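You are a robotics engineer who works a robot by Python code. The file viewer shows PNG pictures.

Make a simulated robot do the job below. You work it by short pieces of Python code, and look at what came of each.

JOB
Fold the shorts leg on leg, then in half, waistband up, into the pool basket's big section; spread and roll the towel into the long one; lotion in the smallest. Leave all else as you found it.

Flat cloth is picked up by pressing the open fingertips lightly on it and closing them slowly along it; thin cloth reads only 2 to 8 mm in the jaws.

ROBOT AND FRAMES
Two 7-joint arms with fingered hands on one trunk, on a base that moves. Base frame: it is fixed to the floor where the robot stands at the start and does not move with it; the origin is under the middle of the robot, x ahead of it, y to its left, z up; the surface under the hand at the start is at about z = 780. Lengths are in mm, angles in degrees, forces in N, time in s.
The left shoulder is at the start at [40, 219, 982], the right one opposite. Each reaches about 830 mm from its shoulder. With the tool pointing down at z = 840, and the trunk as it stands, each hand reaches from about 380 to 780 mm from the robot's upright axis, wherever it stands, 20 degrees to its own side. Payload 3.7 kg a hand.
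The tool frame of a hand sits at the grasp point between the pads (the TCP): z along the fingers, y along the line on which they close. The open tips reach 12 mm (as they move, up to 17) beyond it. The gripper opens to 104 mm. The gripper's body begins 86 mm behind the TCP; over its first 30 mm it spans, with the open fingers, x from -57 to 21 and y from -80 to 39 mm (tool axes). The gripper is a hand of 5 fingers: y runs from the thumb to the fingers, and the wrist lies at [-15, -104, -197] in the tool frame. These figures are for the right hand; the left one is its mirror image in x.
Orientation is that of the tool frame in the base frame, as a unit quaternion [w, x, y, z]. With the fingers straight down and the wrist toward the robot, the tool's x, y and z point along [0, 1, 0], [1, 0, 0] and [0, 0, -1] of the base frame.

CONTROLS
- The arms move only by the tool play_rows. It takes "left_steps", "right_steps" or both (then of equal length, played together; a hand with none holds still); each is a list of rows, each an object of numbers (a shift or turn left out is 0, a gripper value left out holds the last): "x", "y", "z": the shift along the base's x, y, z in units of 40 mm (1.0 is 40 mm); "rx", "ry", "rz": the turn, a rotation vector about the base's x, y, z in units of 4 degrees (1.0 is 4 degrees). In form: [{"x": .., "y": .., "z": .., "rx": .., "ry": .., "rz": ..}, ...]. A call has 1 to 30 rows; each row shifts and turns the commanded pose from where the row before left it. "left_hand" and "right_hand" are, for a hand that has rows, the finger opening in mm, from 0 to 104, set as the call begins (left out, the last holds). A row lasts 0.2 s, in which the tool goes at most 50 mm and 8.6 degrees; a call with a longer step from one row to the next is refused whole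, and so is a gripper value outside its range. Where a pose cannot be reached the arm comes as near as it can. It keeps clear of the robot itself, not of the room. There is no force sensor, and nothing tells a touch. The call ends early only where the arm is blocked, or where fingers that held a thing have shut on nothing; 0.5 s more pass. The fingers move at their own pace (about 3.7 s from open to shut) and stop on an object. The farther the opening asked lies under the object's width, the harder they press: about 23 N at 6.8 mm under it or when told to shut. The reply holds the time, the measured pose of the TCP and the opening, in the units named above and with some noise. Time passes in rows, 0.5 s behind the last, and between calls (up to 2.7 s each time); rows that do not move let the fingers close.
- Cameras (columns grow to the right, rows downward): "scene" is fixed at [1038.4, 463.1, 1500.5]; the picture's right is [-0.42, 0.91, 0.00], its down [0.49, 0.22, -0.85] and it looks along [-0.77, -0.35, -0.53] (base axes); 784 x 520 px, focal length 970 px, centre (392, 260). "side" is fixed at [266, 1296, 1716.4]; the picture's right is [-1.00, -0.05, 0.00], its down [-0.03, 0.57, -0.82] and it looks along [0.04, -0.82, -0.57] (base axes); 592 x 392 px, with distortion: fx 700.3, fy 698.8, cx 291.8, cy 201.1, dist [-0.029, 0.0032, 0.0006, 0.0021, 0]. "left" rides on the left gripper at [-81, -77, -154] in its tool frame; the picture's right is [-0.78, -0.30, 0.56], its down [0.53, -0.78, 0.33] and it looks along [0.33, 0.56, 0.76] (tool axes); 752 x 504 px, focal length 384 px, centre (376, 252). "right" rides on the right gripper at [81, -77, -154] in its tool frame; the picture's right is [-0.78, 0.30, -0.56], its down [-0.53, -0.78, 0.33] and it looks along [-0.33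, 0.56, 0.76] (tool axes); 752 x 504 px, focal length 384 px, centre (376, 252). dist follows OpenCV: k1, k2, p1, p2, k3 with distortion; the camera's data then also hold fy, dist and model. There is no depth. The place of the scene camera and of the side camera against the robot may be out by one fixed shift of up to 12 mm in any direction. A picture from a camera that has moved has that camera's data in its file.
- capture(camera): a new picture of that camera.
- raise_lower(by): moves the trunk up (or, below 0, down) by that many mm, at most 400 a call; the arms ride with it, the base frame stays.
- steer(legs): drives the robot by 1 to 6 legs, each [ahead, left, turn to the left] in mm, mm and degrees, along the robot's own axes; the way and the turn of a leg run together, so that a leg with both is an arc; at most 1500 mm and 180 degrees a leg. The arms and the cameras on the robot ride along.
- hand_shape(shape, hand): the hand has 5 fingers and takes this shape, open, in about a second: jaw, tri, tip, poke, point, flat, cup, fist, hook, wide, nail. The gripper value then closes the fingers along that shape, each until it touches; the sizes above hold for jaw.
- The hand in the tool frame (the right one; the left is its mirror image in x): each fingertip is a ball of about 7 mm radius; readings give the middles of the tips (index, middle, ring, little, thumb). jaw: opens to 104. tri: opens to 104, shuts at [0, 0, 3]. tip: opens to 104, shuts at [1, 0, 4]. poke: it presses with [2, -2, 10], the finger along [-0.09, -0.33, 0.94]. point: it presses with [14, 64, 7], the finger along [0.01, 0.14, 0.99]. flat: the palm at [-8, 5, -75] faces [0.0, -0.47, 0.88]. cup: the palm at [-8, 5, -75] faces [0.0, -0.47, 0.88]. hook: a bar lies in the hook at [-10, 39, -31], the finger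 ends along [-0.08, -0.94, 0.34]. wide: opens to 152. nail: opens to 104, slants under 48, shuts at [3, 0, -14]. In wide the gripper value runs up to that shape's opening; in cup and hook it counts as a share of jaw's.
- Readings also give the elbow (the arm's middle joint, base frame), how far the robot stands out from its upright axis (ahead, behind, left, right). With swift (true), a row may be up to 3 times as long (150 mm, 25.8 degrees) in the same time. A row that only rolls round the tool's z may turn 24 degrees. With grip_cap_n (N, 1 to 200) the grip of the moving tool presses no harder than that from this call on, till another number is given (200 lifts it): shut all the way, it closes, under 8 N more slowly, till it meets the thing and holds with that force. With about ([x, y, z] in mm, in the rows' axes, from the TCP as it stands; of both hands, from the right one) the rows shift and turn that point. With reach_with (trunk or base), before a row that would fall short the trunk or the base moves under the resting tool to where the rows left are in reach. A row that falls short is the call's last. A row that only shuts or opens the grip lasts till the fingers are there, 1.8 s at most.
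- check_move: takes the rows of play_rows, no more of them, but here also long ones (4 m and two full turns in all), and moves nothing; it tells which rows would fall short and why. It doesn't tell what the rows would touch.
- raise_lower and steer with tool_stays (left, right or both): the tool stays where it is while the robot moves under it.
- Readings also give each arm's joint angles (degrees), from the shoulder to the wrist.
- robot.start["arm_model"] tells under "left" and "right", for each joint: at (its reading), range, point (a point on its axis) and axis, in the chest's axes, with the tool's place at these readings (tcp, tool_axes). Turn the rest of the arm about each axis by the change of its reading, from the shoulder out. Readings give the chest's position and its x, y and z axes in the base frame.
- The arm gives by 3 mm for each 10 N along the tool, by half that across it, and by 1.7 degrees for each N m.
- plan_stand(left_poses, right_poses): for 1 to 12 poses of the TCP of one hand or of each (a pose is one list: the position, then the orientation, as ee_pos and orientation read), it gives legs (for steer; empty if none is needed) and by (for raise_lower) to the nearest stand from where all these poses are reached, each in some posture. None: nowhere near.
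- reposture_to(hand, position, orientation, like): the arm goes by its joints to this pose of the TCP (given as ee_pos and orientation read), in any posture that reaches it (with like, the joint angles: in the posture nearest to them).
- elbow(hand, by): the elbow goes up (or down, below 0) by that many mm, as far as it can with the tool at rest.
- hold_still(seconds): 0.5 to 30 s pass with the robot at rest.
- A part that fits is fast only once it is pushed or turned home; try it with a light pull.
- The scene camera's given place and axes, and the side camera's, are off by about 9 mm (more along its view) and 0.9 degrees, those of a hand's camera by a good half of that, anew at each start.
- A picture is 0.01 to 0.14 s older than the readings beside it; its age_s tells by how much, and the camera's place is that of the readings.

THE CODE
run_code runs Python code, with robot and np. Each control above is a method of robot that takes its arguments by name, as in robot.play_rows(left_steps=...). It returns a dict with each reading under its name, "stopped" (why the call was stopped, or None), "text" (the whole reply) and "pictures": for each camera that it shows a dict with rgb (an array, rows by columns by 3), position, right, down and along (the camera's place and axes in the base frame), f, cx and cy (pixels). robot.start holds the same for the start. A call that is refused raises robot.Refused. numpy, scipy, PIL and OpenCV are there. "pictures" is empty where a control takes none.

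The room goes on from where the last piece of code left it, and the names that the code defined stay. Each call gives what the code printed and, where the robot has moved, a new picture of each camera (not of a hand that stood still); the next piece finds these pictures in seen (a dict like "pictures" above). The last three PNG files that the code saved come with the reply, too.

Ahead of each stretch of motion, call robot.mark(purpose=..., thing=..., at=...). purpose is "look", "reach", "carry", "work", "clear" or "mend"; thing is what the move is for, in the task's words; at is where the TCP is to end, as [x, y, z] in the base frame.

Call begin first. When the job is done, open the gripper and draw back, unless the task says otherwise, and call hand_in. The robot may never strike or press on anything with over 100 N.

Request:
begin()

```text
The code runs in /workdir/runs/start0.
t: 0.0
left_ee_pos: [229.5, 278.3, 1013.0]
left_orientation: [0.003, 0.707, 0.707, 0.003]
left_grip_width: 103.6
left_shape: jaw
left_fingertips: [[-5.9, 58.3, 2.9], [10.9, 59.5, 4.1], [28.4, 60.2, 0.1], [43.7, 57.2, -18.4], [0.0, -59.4, 1.9]]
left_joint angles: [35.7, 107.8, 28.3, 138.7, -58.7, 92.9, -125.7]
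left_elbow: [-7.9, 518.0, 1078.1]
right_ee_pos: [419.0, 69.1, 956.9]
right_orientation: [-0.001, 0.706, 0.708, -0.004]
right_grip_width: 103.6
right_shape: jaw
right_fingertips: [[5.7, 58.0, 3.0], [-10.7, 59.7, 4.3], [-27.6, 59.6, 0.3], [-43.5, 57.5, -19.4], [-0.2, -58.9, 2.1]]
right_joint angles: [113.2, 6.7, -80.7, 99.6, -102.0, 99.8, -89.4]
right_elbow: [329.9, -237.1, 1110.0]
trunk travel left (down, up): [-219.0, 252.0]
robot x, y, heading: [-2.9, 1.9, 0.1]
stands out: [500.0, 430.0, 600.0, 290.0]
chest position: [0.0, 1.8, 981.6]
chest axes: [[1.0, 0.0, 0.0], [0.0, 1.0, -0.0018], [0.0, 0.0018, 1.0]]
at 0 s; pictures: scene, right, left, side
```

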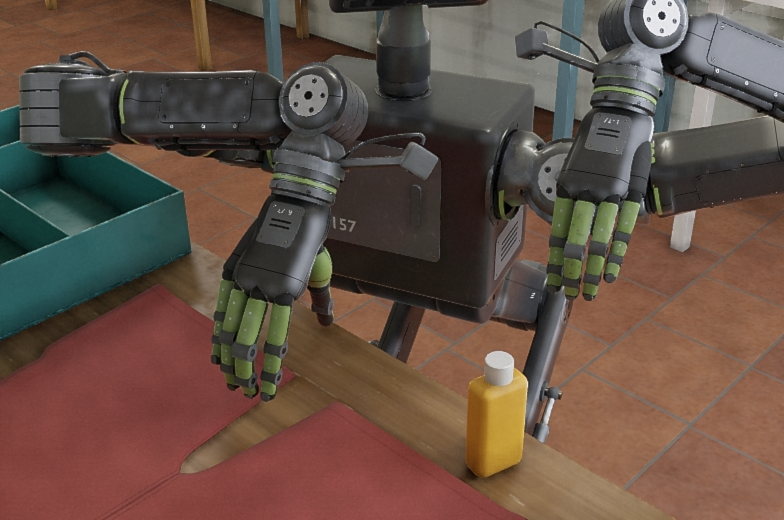

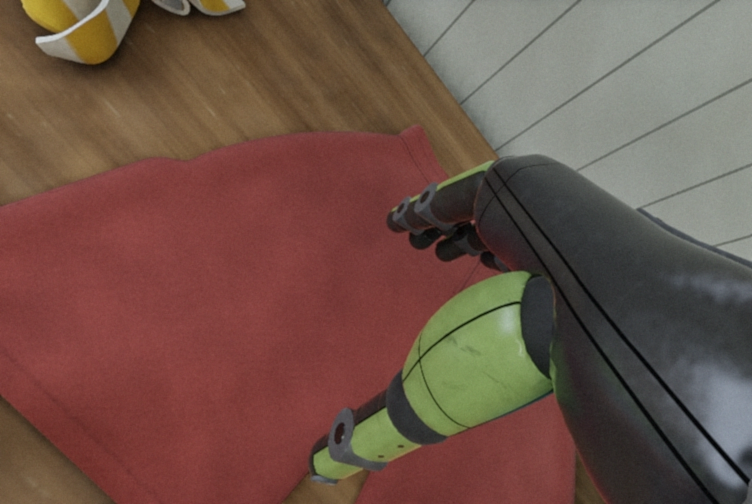

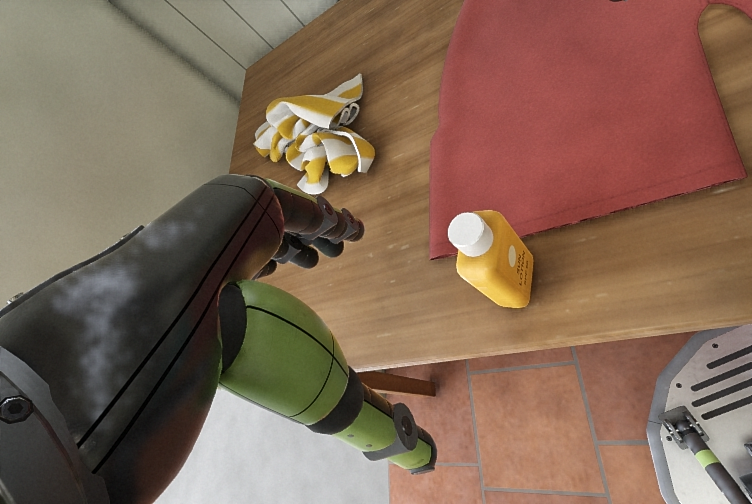

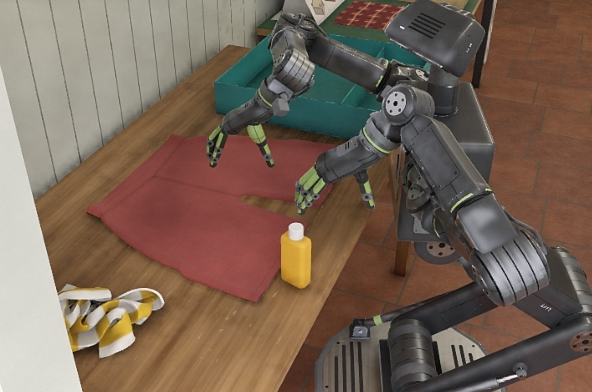

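```python
import numpy as np, cv2, json
from PIL import Image
S=robot.start
print(S.keys())
for k,v in S['pictures'].items():
    print(k,{a:(b if a!='rgb' else b.shape) for a,b in v.items()})
print(json.dumps(S['arm_model']) if not isinstance(S['arm_model'],str) else S['arm_model'])
def up(p,name,s=2,box=None):
    im=p['rgb'] if isinstance(p,dict) else p
    if box: im=im[box[1]:box[3],box[0]:box[2]]
    Image.fromarray(cv2.resize(np.ascontiguousarray(im),None,fx=s,fy=s,interpolation=cv2.INTER_CUBIC)).save(name)
up(S['pictures']['side'],'side.png',3)
up(S['pictures']['scene'],'scene.png',2)
up(S['pictures']['left'],'left.png',2)
```

```text
dict_keys(['stopped', 'text', 't', 'left_ee_pos', 'left_orientation', 'left_grip_width', 'left_shape', 'left_fingertips', 'left_joint angles', 'left_elbow', 'right_ee_pos', 'right_orientation', 'right_grip_width', 'right_shape', 'right_fingertips', 'right_joint angles', 'right_elbow', 'trunk travel left (down, up)', 'robot x, y, heading', 'stands out', 'chest position', 'chest axes', 'pictures', 'arm_model'])
scene {'position': array([1038.4,  463.1, 1500.5]), 'right': array([-0.4188,  0.9081,  0.    ]), 'down': array([ 0.4855,  0.2239, -0.8451]), 'along': array([-0.7674, -0.3539, -0.5346]), 'f': 970.3, 'cx': 392.0, 'cy': 260.0, 'age_s': 0.048, 'rgb': (520, 784, 3)}
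right {'position': array([ 343.5,  151.3, 1110.7]), 'right': array([ 0.3021, -0.772 ,  0.5593]), 'down': array([-0.7788, -0.5382, -0.3223]), 'along': array([ 0.5498, -0.3382, -0.7638]), 'f': 383.7, 'cx': 376.0, 'cy': 252.0, 'age_s': 0.052, 'rgb': (504, 752, 3)}
left {'position': array([ 153.1,  197.5, 1167.6]), 'right': array([-0.2909, -0.7771, -0.5581]), 'down': array([-0.7745,  0.5337, -0.3394]), 'along': array([ 0.5616,  0.3335, -0.7572]), 'f': 383.7, 'cx': 376.0, 'cy': 252.0, 'age_s': 0.045, 'rgb': (504, 752, 3)}
side {'position': array([ 266. , 1296. , 1716.4]), 'right': array([-0.9989, -0.0462,  0.    ]), 'down': array([-0.0263,  0.5681, -0.8225]), 'along': array([ 0.038 , -0.8216, -0.5687]), 'f': 700.3, 'cx': 291.8, 'cy': 201.1, 'fy': 698.8, 'dist': array([-0.029 ,  0.0032,  0.0006,  0.0021,  0.    ]), 'model': 'radial', 'age_s': 0.039, 'rgb': (392, 592, 3)}
{"left": {"at": [35.72, 107.8, 28.27, 138.72, -58.7, 92.91, -125.75], "range": [[-66.0, 170.0], [-23.0, 147.0], [-147.0, 147.0], [2.0, 144.0], [-164.0, 164.0], [-115.0, 115.0], [-172.0, 172.0]], "point": [[40.0, 148.8, 0.9], [40.0, 217.3, 1.0], [23.0, 307.9, 24.8], [-7.6, 516.3, 97.9], [37.4, 450.6, 151.2], [123.4, 288.9, 229.4], [156.9, 289.1, 185.8]], "axis": [[0.0, -1.0, -0.0018], [0.8119, -0.0011, 0.5838], [0.1785, -0.9517, -0.25], [0.8741, 0.27, -0.4037], [-0.4321, 0.8118, -0.3927], [0.6435, 0.5827, 0.4963], [-0.609, -0.0029, 0.7931]], "slides": [false, false, false, false, false, false, false], "tcp": [229.6, 274.6, 33.1], "tool_axes": [[-0.0003, 1.0, 0.0035], [1.0, 0.0002, 0.0091], [0.0091, 0.0035, -1.0]]}, "right": {"at": [113.22, 6.71, -80.66, 99.63, -101.96, 99.78, -89.36], "range": [[-66.0, 170.0], [-23.0, 147.0], [-147.0, 147.0], [2.0, 144.0], [-164.0, 164.0], [-115.0, 115.0], [-172.0, 172.0]], "point":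 [[40.0, -152.4, 0.3], [40.0, -220.9, 0.2], [126.9, -232.1, 37.4], [330.4, -238.6, 128.2], [338.1, -145.3, 148.6], [315.9, 50.9, 174.1], [348.7, 50.8, 130.0]], "axis": [[0.0, -1.0, -0.0018], [0.3942, 0.0017, -0.919], [0.9127, -0.1176, 0.3913], [-0.4064, -0.1628, 0.8991], [-0.1113, 0.9855, 0.1282], [-0.803, -0.0132, -0.5958], [0.5959, -0.0007, -0.8031]], "slides": [false, false, false, false, false, false, false], "tcp": [418.9, 65.6, -23.9], "tool_axes": [[-0.0012, 1.0, -0.0018], [1.0, 0.0012, -0.0074], [-0.0074, -0.0018, -1.0]]}}
at 0 s; pictures: side.png, scene.png, left.png
```

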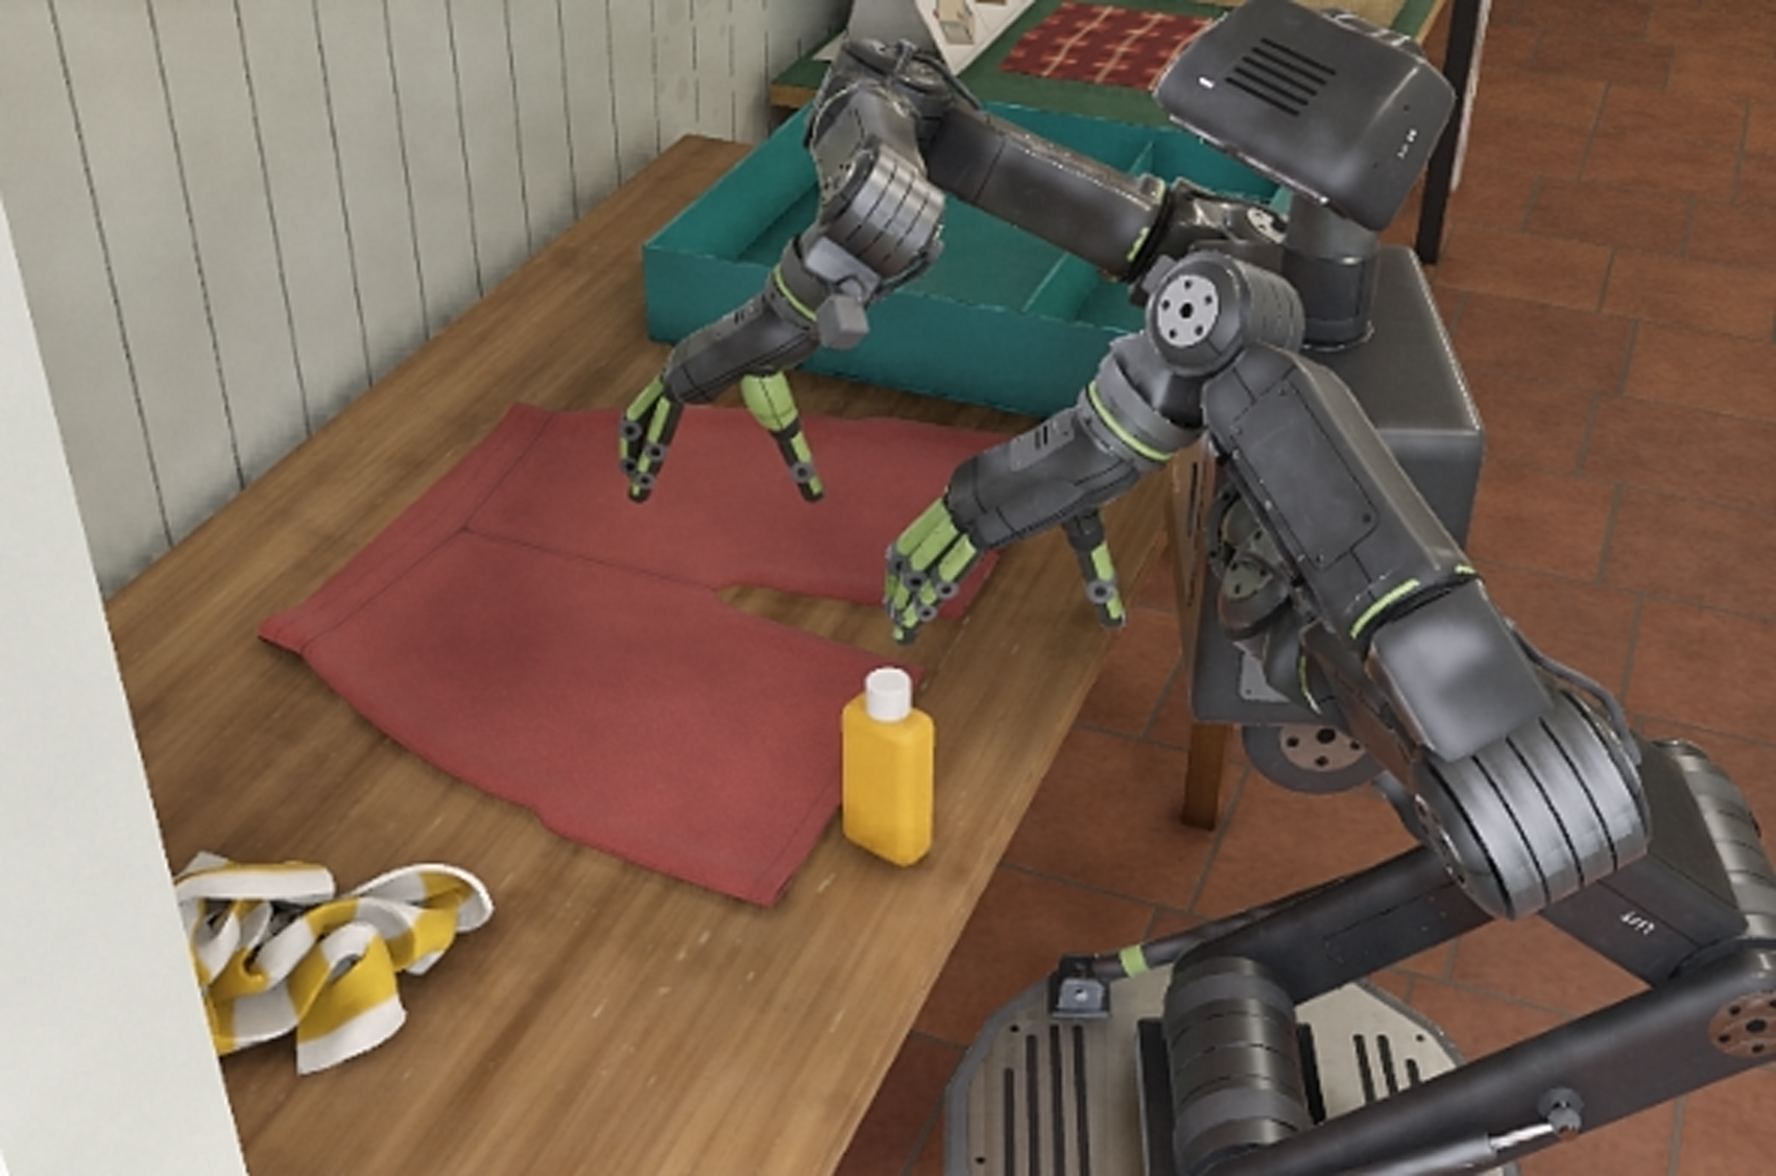

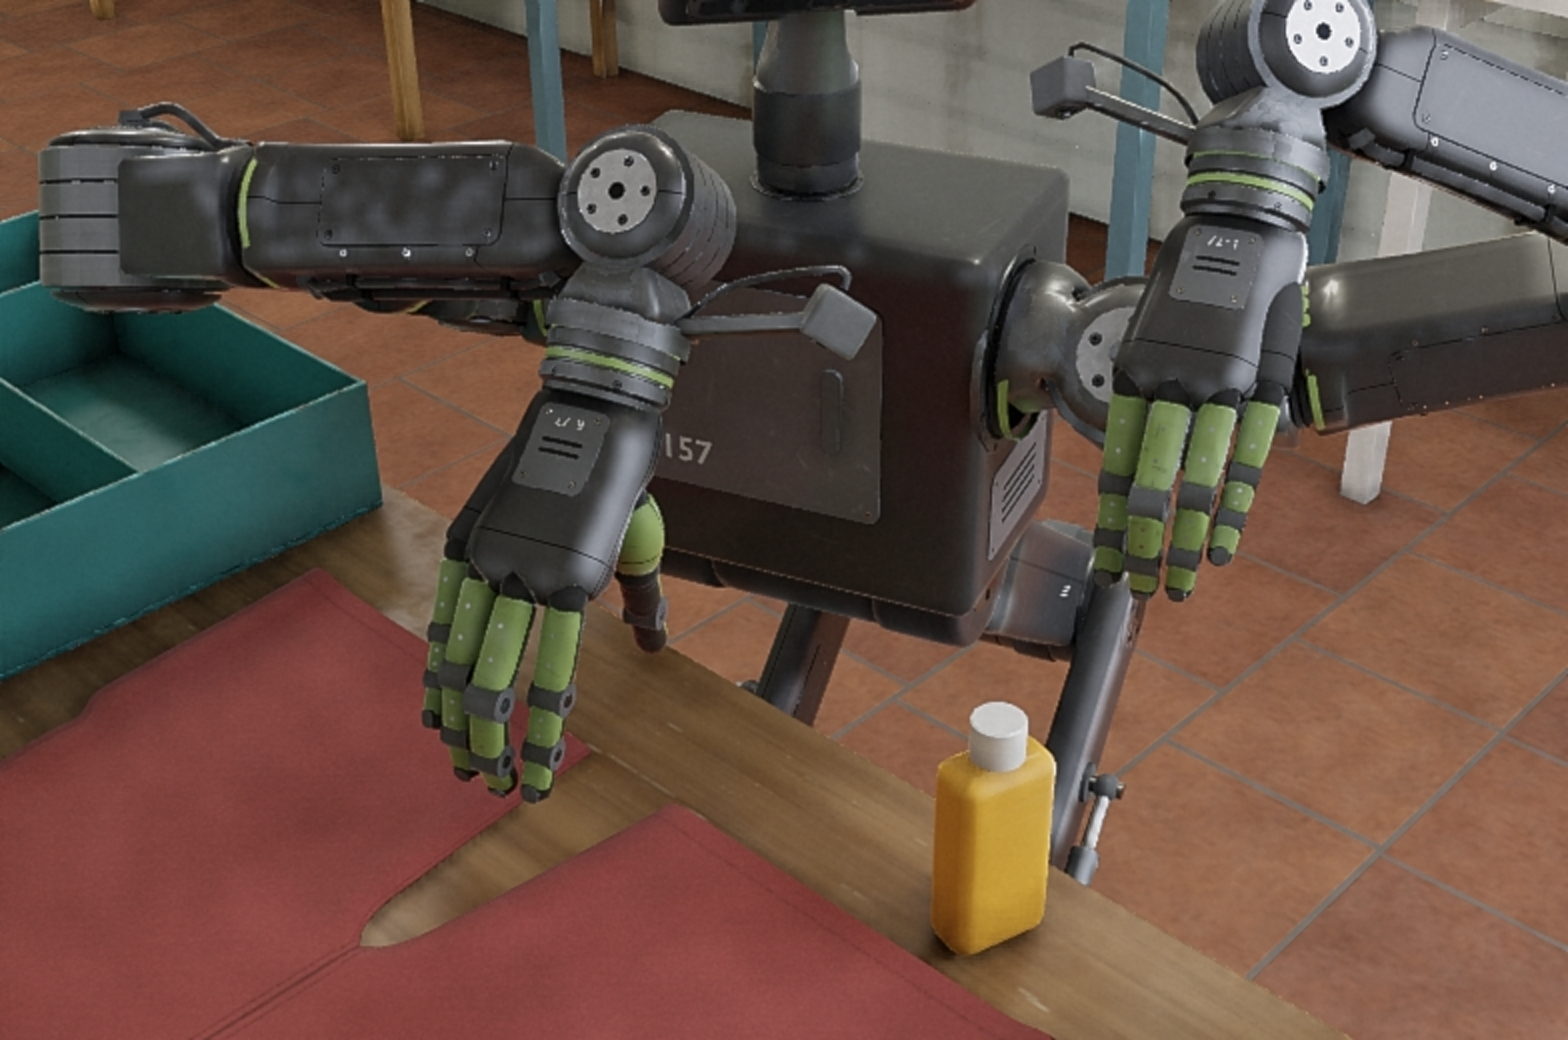

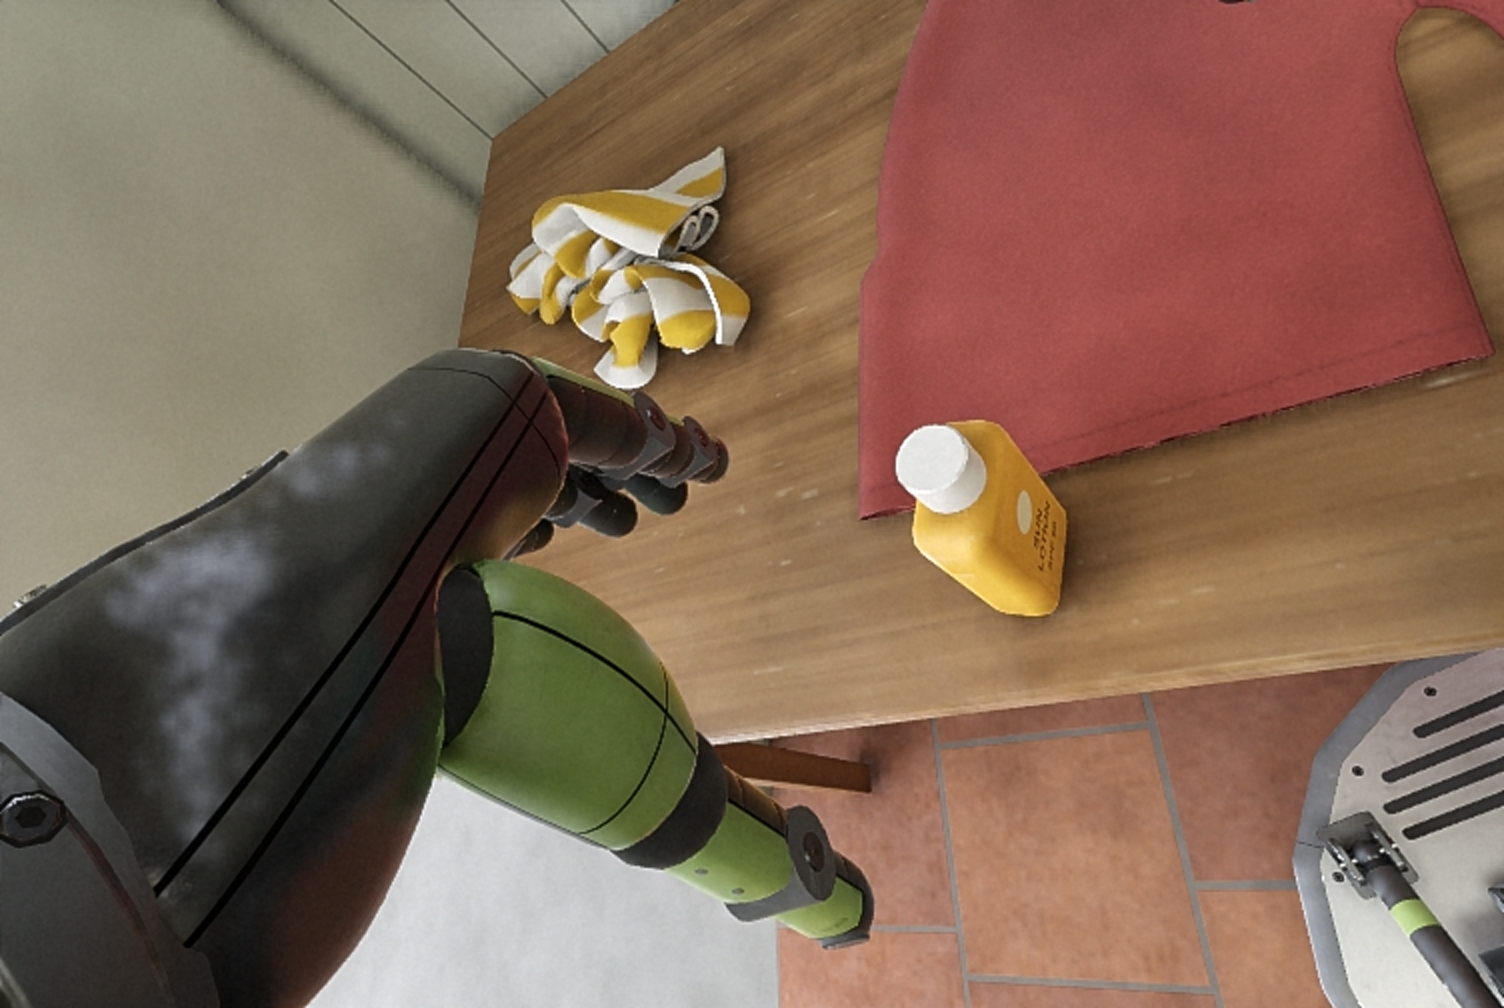

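```python
from scipy.spatial.transform import Rotation as Rot
P0=S['pictures']
def Kd(c):
    K=np.array([[c['f'],0,c['cx']],[0,c.get('fy',c['f']),c['cy']],[0,0,1.]])
    d=np.array(c['dist'],float) if 'dist' in c else np.zeros(5)
    return K,d
def Rc(c):
    R=np.array([c['right'],c['down'],c['along']],float)
    u,s,vt=np.linalg.svd(R); return u@vt
def proj(c,P):
    P=np.asarray(P,float); sh=P.shape[:-1]
    Q=(P.reshape(-1,3)-c['position'])@Rc(c).T
    K,d=Kd(c)
    z=np.where(Q[:,2]>1,Q[:,2],np.nan)
    x=Q[:,0]/z;y=Q[:,1]/z;r2=x*x+y*y
    rad=1+d[0]*r2+d[1]*r2*r2
    xd=x*rad+2*d[2]*x*y+d[3]*(r2+2*x*x); yd=y*rad+d[2]*(r2+2*y*y)+2*d[3]*x*y
    return np.stack([K[0,0]*xd+K[0,2],K[1,1]*yd+K[1,2]],-1).reshape(sh+(2,))
def ray(c,uv):
    K,d=Kd(c)
    n=cv2.undistortPoints(np.array([[uv]],float),K,d)[0,0]
    r=Rc(c).T@np.array([n[0],n[1],1]); return r/np.linalg.norm(r)
def bp(c,uv,z=780):
    r=ray(c,uv); return c['position']+r*(z-c['position'][2])/r[2]
def tri(*obs):
    A=np.zeros((3,3));b=np.zeros(3)
    for c,uv in obs:
        r=ray(c,uv);M=np.eye(3)-np.outer(r,r);A+=M;b+=M@c['position']
    p=np.linalg.solve(A,b)
    return p,[round(float(np.linalg.norm(np.cross(p-c['position'],ray(c,uv)))),1) for c,uv in obs]
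def ortho(c,name=None,z=780,xr=(100,900),yr=(-900,1000),s=0.8,step=100):
    xs=np.arange(xr[1],xr[0],-1/s); ys=np.arange(yr[1],yr[0],-1/s)
    X,Y=np.meshgrid(xs,ys,indexing='ij')
    uv=proj(c,np.stack([X,Y,np.full_like(X,z)],-1)).astype(np.float32)
    uv=np.nan_to_num(uv,nan=-10)
    im=cv2.remap(np.ascontiguousarray(c['rgb']),uv[...,0],uv[...,1],cv2.INTER_CUBIC)
    if step:
        ov=im.copy()
        for x in range(int(np.ceil(xr[0]/step))*step,xr[1]+1,step):
            r=int(round((xr[1]-x)*s)); cv2.line(ov,(0,r),(im.shape[1],r),(255,255,255),1)
        for y in range(int(np.ceil(yr[0]/step))*step,yr[1]+1,step):
            q=int(round((yr[1]-y)*s)); cv2.line(ov,(q,0),(q,im.shape[0]),(255,255,255),1)
        im=cv2.addWeighted(im,0.7,ov,0.3,0)
        for x in range(int(np.ceil(xr[0]/step))*step,xr[1]+1,step):
            r=int(round((xr[1]-x)*s)); cv2.putText(im,str(x),(2,r-2),0,0.45,(0,255,255),1)
        for y in range(int(np.ceil(yr[0]/step))*step,yr[1]+1,step):
            q=int(round((yr[1]-y)*s)); cv2.putText(im,str(y),(q+2,12),0,0.45,(0,255,255),1)
    if name: Image.fromarray(im).save(name)
    return im
ortho(P0['side'],'o1.png');ortho(P0['left'],'o2.png')
a=ortho(P0['scene']);b=ortho(P0['right']);Image.fromarray(np.vstack([a,b])).save('o3.png')
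```

```text
at 0 s; pictures: o1.png, o2.png, o3.png
```

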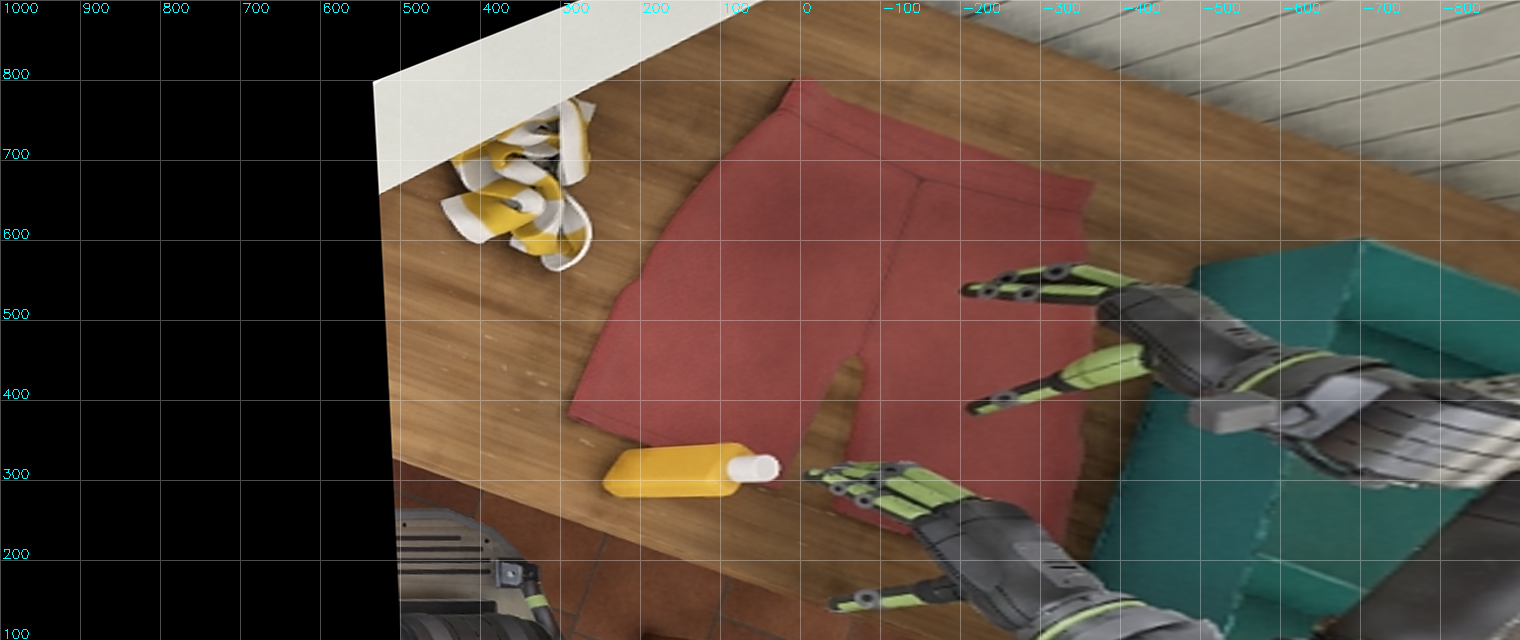

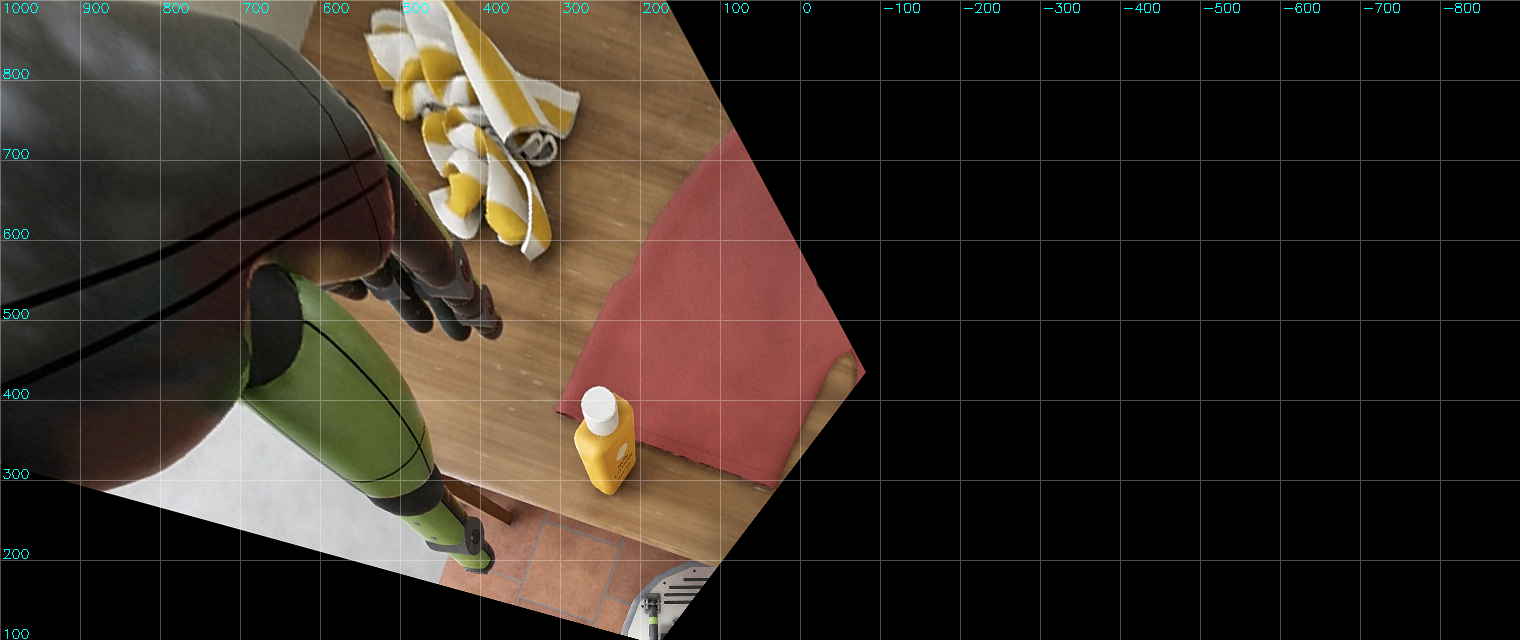

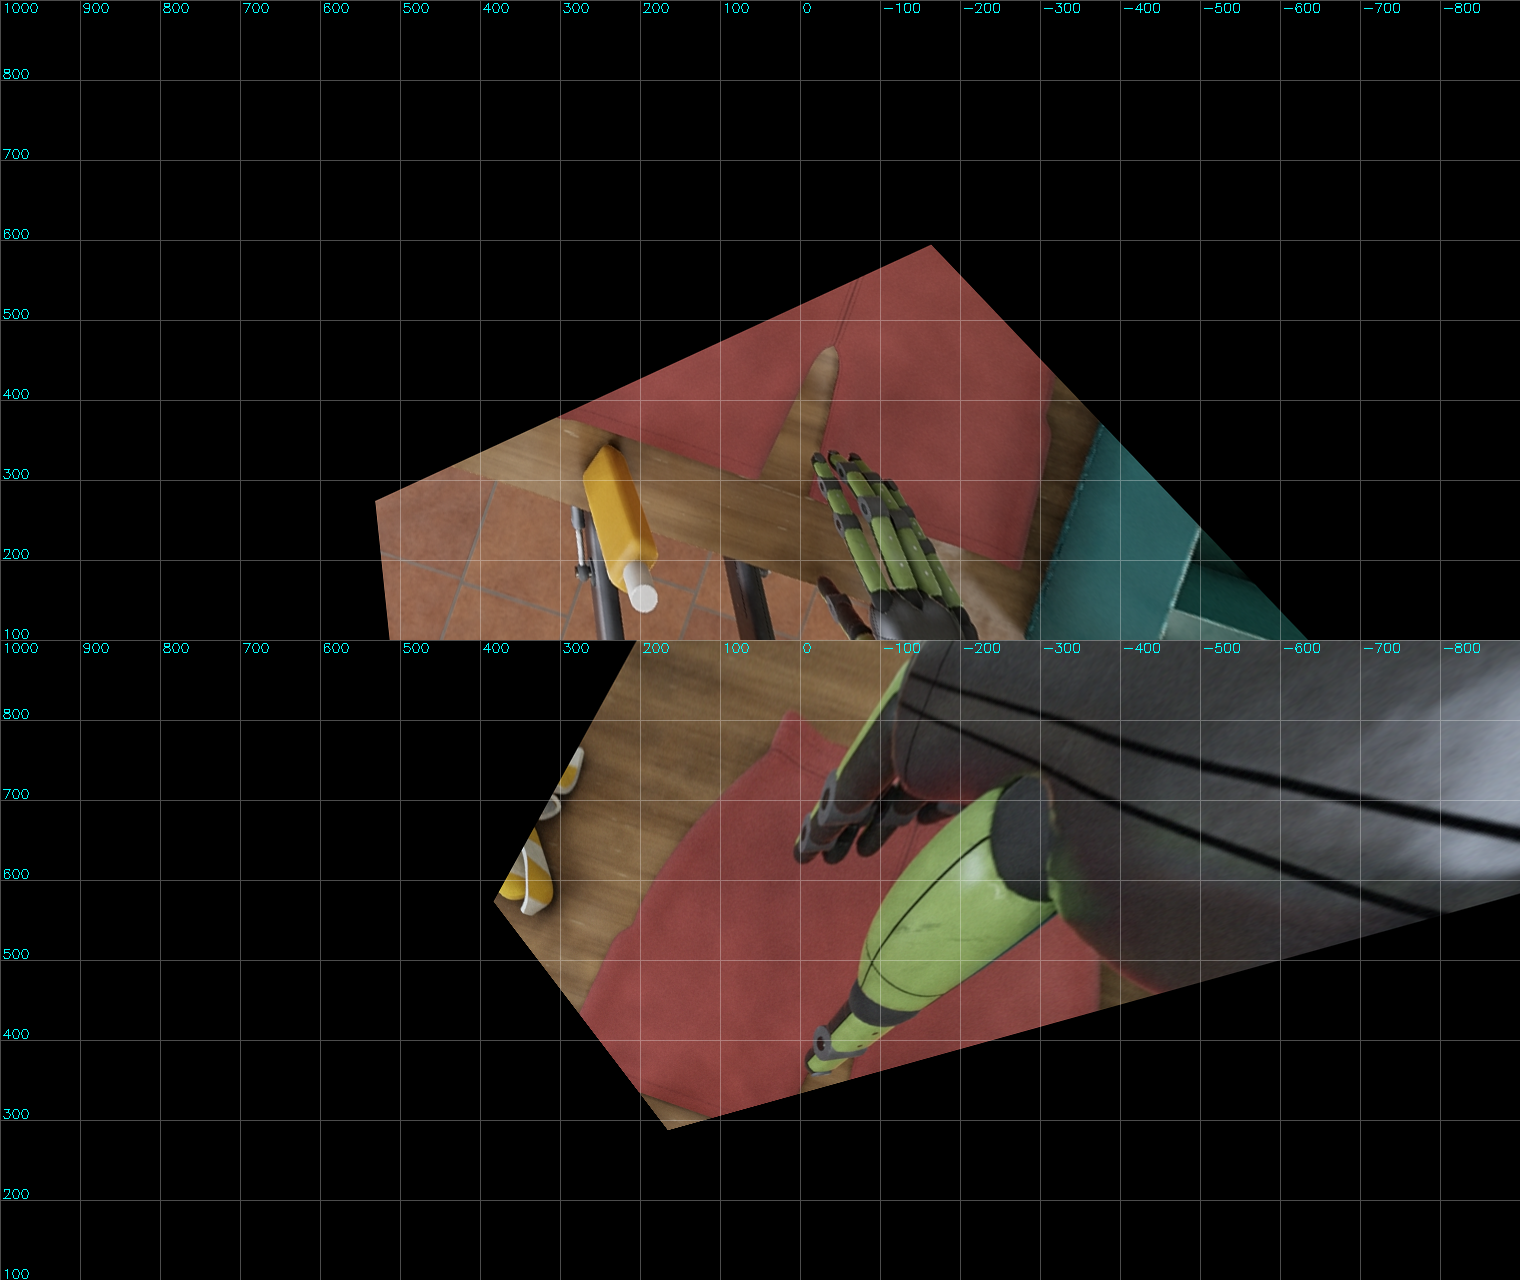

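```python
def qR(q): return Rot.from_quat([q[1],q[2],q[3],q[0]])
def Rq(R):
    x,y,z,w=R.as_quat(); return [float(w),float(x),float(y),float(z)]
def tips(st,h):
    return np.array(st[h+'_ee_pos'])+qR(st[h+'_orientation']).apply(np.array(st[h+'_fingertips']))
def crop(c,box,s,pts=None,name=None,grid=10):
    im=cv2.resize(np.ascontiguousarray(c['rgb'][box[1]:box[3],box[0]:box[2]]),None,fx=s,fy=s,interpolation=cv2.INTER_CUBIC)
    if grid:
        for u in range((box[0]//grid+1)*grid,box[2],grid):
            x=int((u-box[0]+0.5)*s); cv2.line(im,(x,0),(x,6),(255,255,0),1)
            if u%(2*grid)==0: cv2.putText(im,str(u),(x-12,18),0,0.4,(255,255,0),1)
        for v in range((box[1]//grid+1)*grid,box[3],grid):
            y=int((v-box[1]+0.5)*s); cv2.line(im,(0,y),(6,y),(255,255,0),1)
            if v%(2*grid)==0: cv2.putText(im,str(v),(8,y+4),0,0.4,(255,255,0),1)
    if pts is not None:
        for p in proj(c,np.array(pts)):
            if np.isfinite(p).all(): cv2.circle(im,(int((p[0]-box[0]+0.5)*s),int((p[1]-box[1]+0.5)*s)),4,(0,255,255),1)
    if name: Image.fromarray(im).save(name)
    return im
T=np.vstack([tips(S,'left'),tips(S,'right')])
print(T.round(0)); print(proj(P0['side'],T).round(1)); print(proj(P0['scene'],T).round(1))
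crop(P0['side'],(190,110,400,240),7,T,'a.png');crop(P0['scene'],(190,240,640,480),3.5,T,'b.png');crop(P0['side'],(200,10,470,160),6,None,'c.png')
```

```text
[[ 288.  272. 1011.]
 [ 289.  289. 1009.]
 [ 290.  307. 1013.]
 [ 287.  322. 1032.]
 [ 170.  278. 1011.]
 [ 477.   75.  953.]
 [ 479.   59.  952.]
 [ 479.   42.  956.]
 [ 477.   26.  976.]
 [ 360.   69.  955.]]
[[306.2 200.2]
 [305.2 206.2]
 [304.5 210.1]
 [306.2 206.5]
 [372.9 203.9]
 [217.1 166.5]
 [217.4 162.8]
 [218.3 157. ]
 [219.7 145.1]
 [273.7 165.5]]
[[543.3 267.4]
 [560.2 273.3]
 [578.9 274.3]
 [598.5 259.4]
 [583.2 212.3]
 [259.7 375.9]
 [243.  373.2]
 [226.5 364.7]
 [210.7 341.4]
 [316.5 304.1]]
at 0 s; pictures: a.png, b.png, c.png
```

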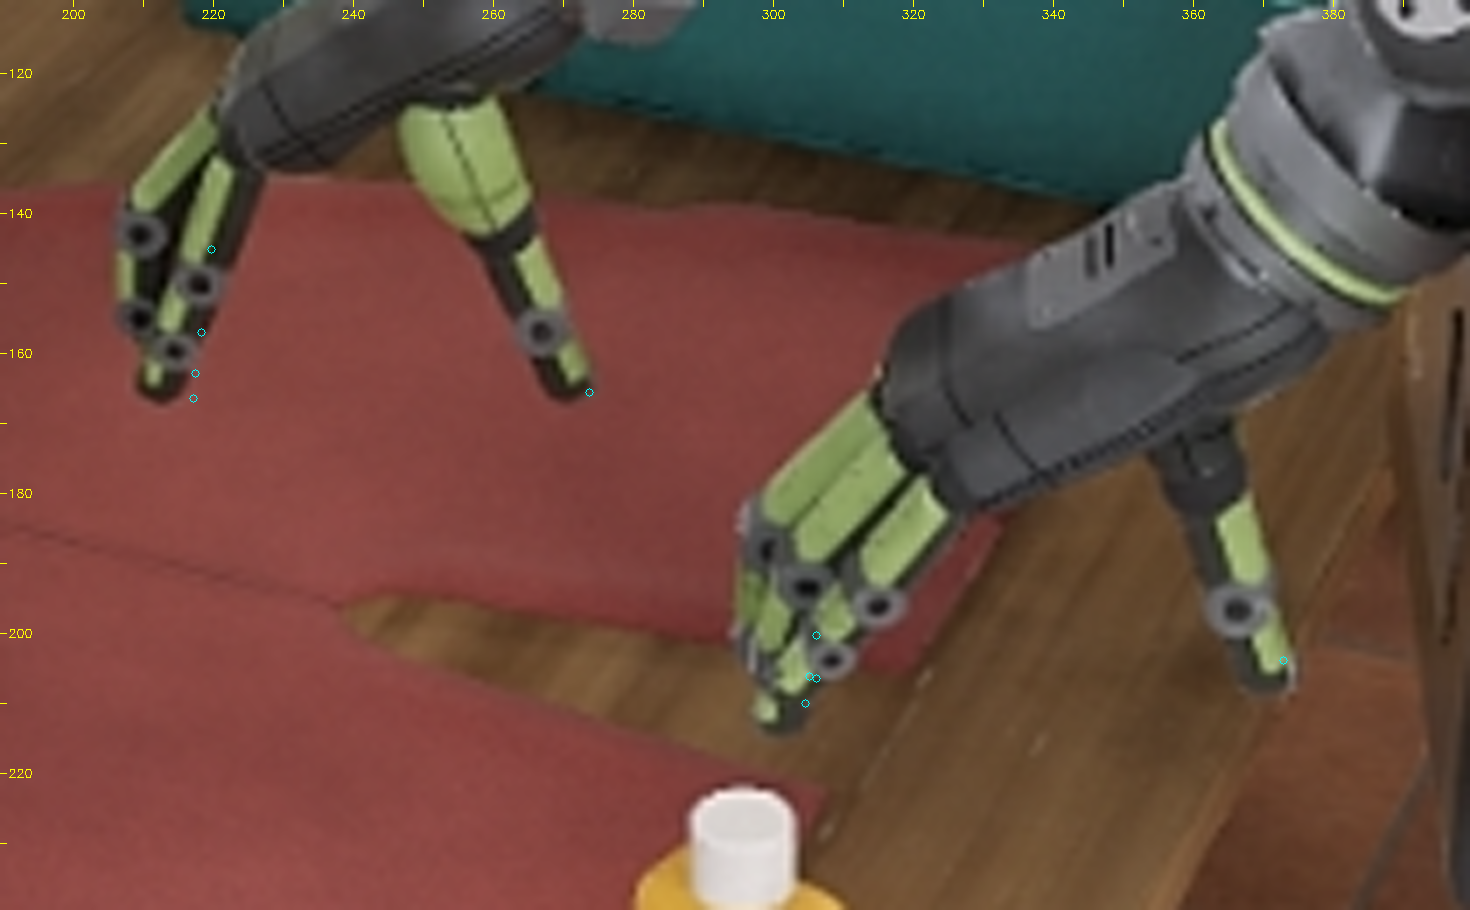

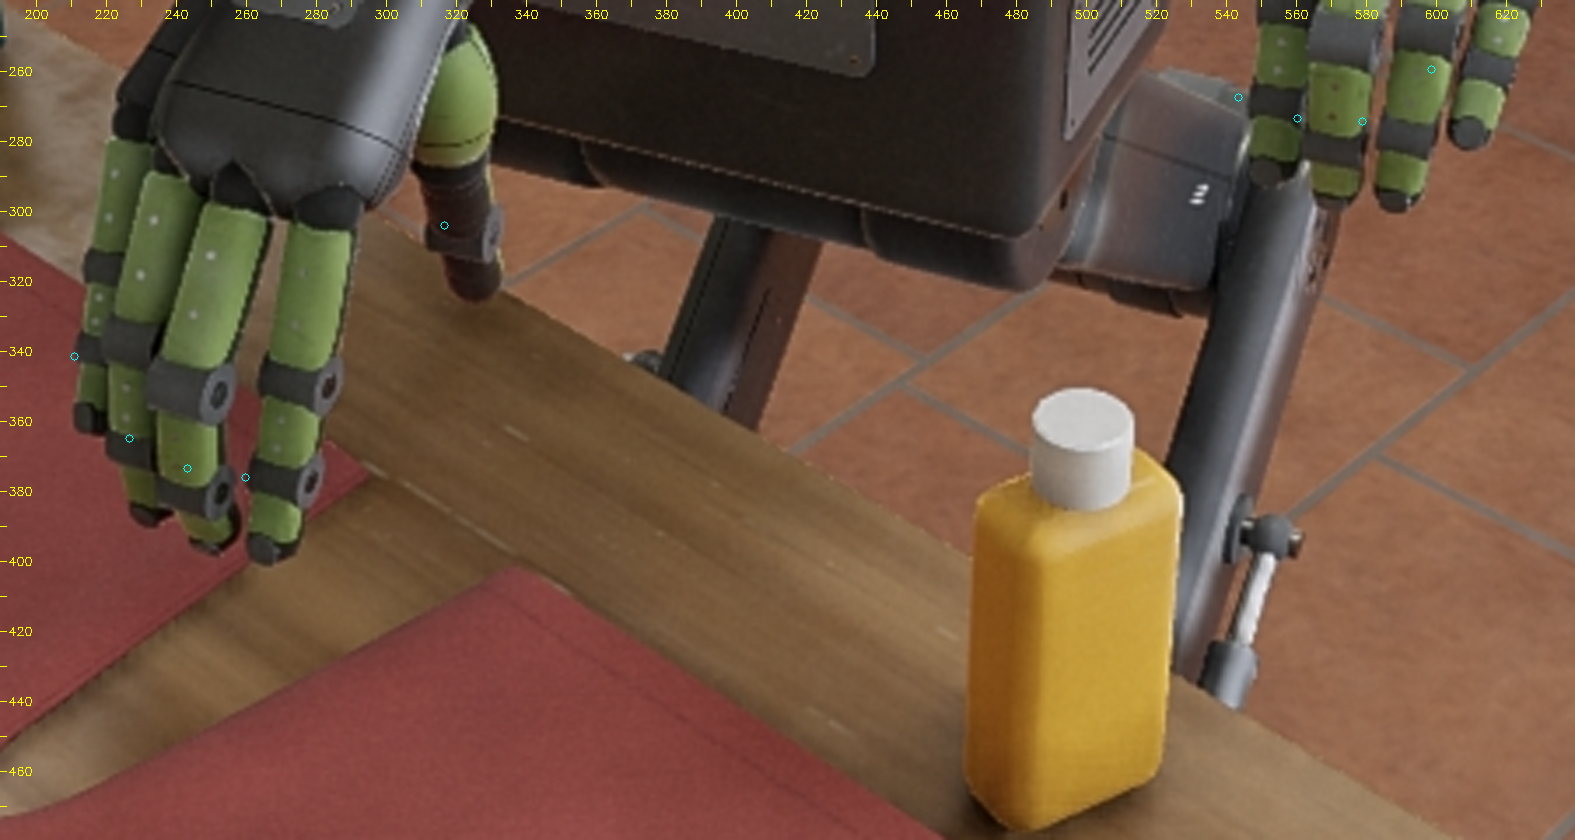

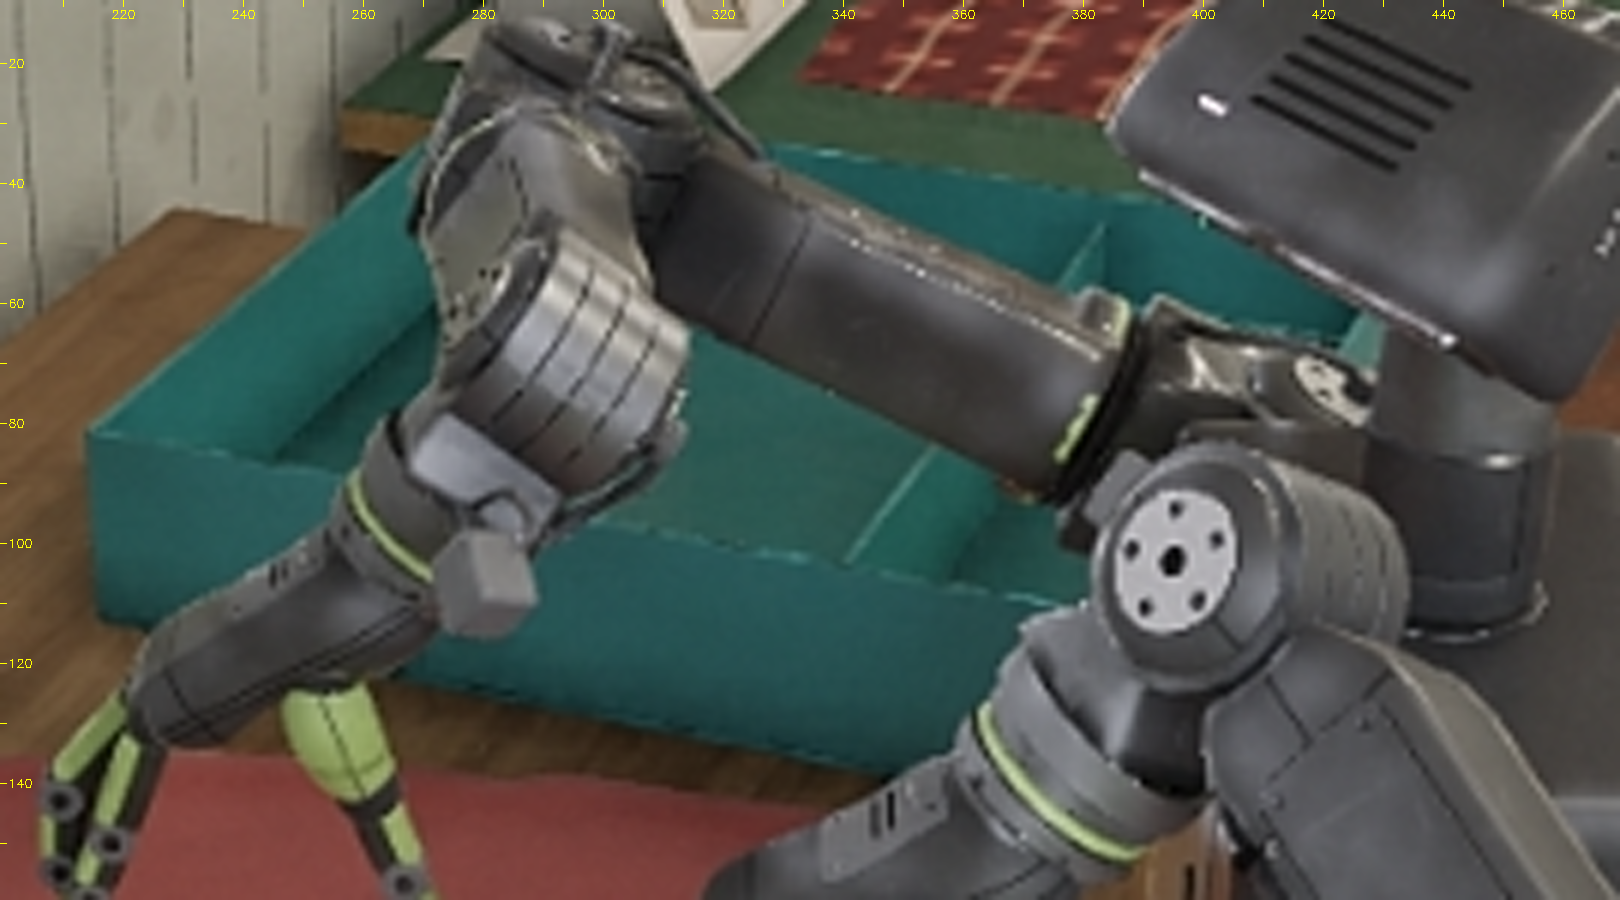

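```python
a=crop(P0['left'],(280,180,470,290),5,tips(S,'left'));b=crop(P0['left'],(340,394,530,504),5,tips(S,'left'))
Image.fromarray(np.vstack([a,b])).save('a.png')
a=crop(P0['right'],(350,110,540,280),4,tips(S,'right'));b=crop(P0['right'],(260,404,450,504),4,tips(S,'right'))
Image.fromarray(np.vstack([a,b])).save('b.png')
crop(P0['scene'],(0,90,260,380),4,None,'c.png')
print(proj(P0['left'],tips(S,'left')).round(1),proj(P0['right'],tips(S,'right')).round(1))
```

```text
[[358.9 232.6]
 [337.9 247.5]
 [311.7 260. ]
 [271.3 268. ]
 [425.1 457.5]] [[395.8 230.7]
 [416.3 244.7]
 [441.4 257.8]
 [484.5 264.5]
 [331.2 453. ]]
at 0 s; pictures: a.png, b.png, c.png
```

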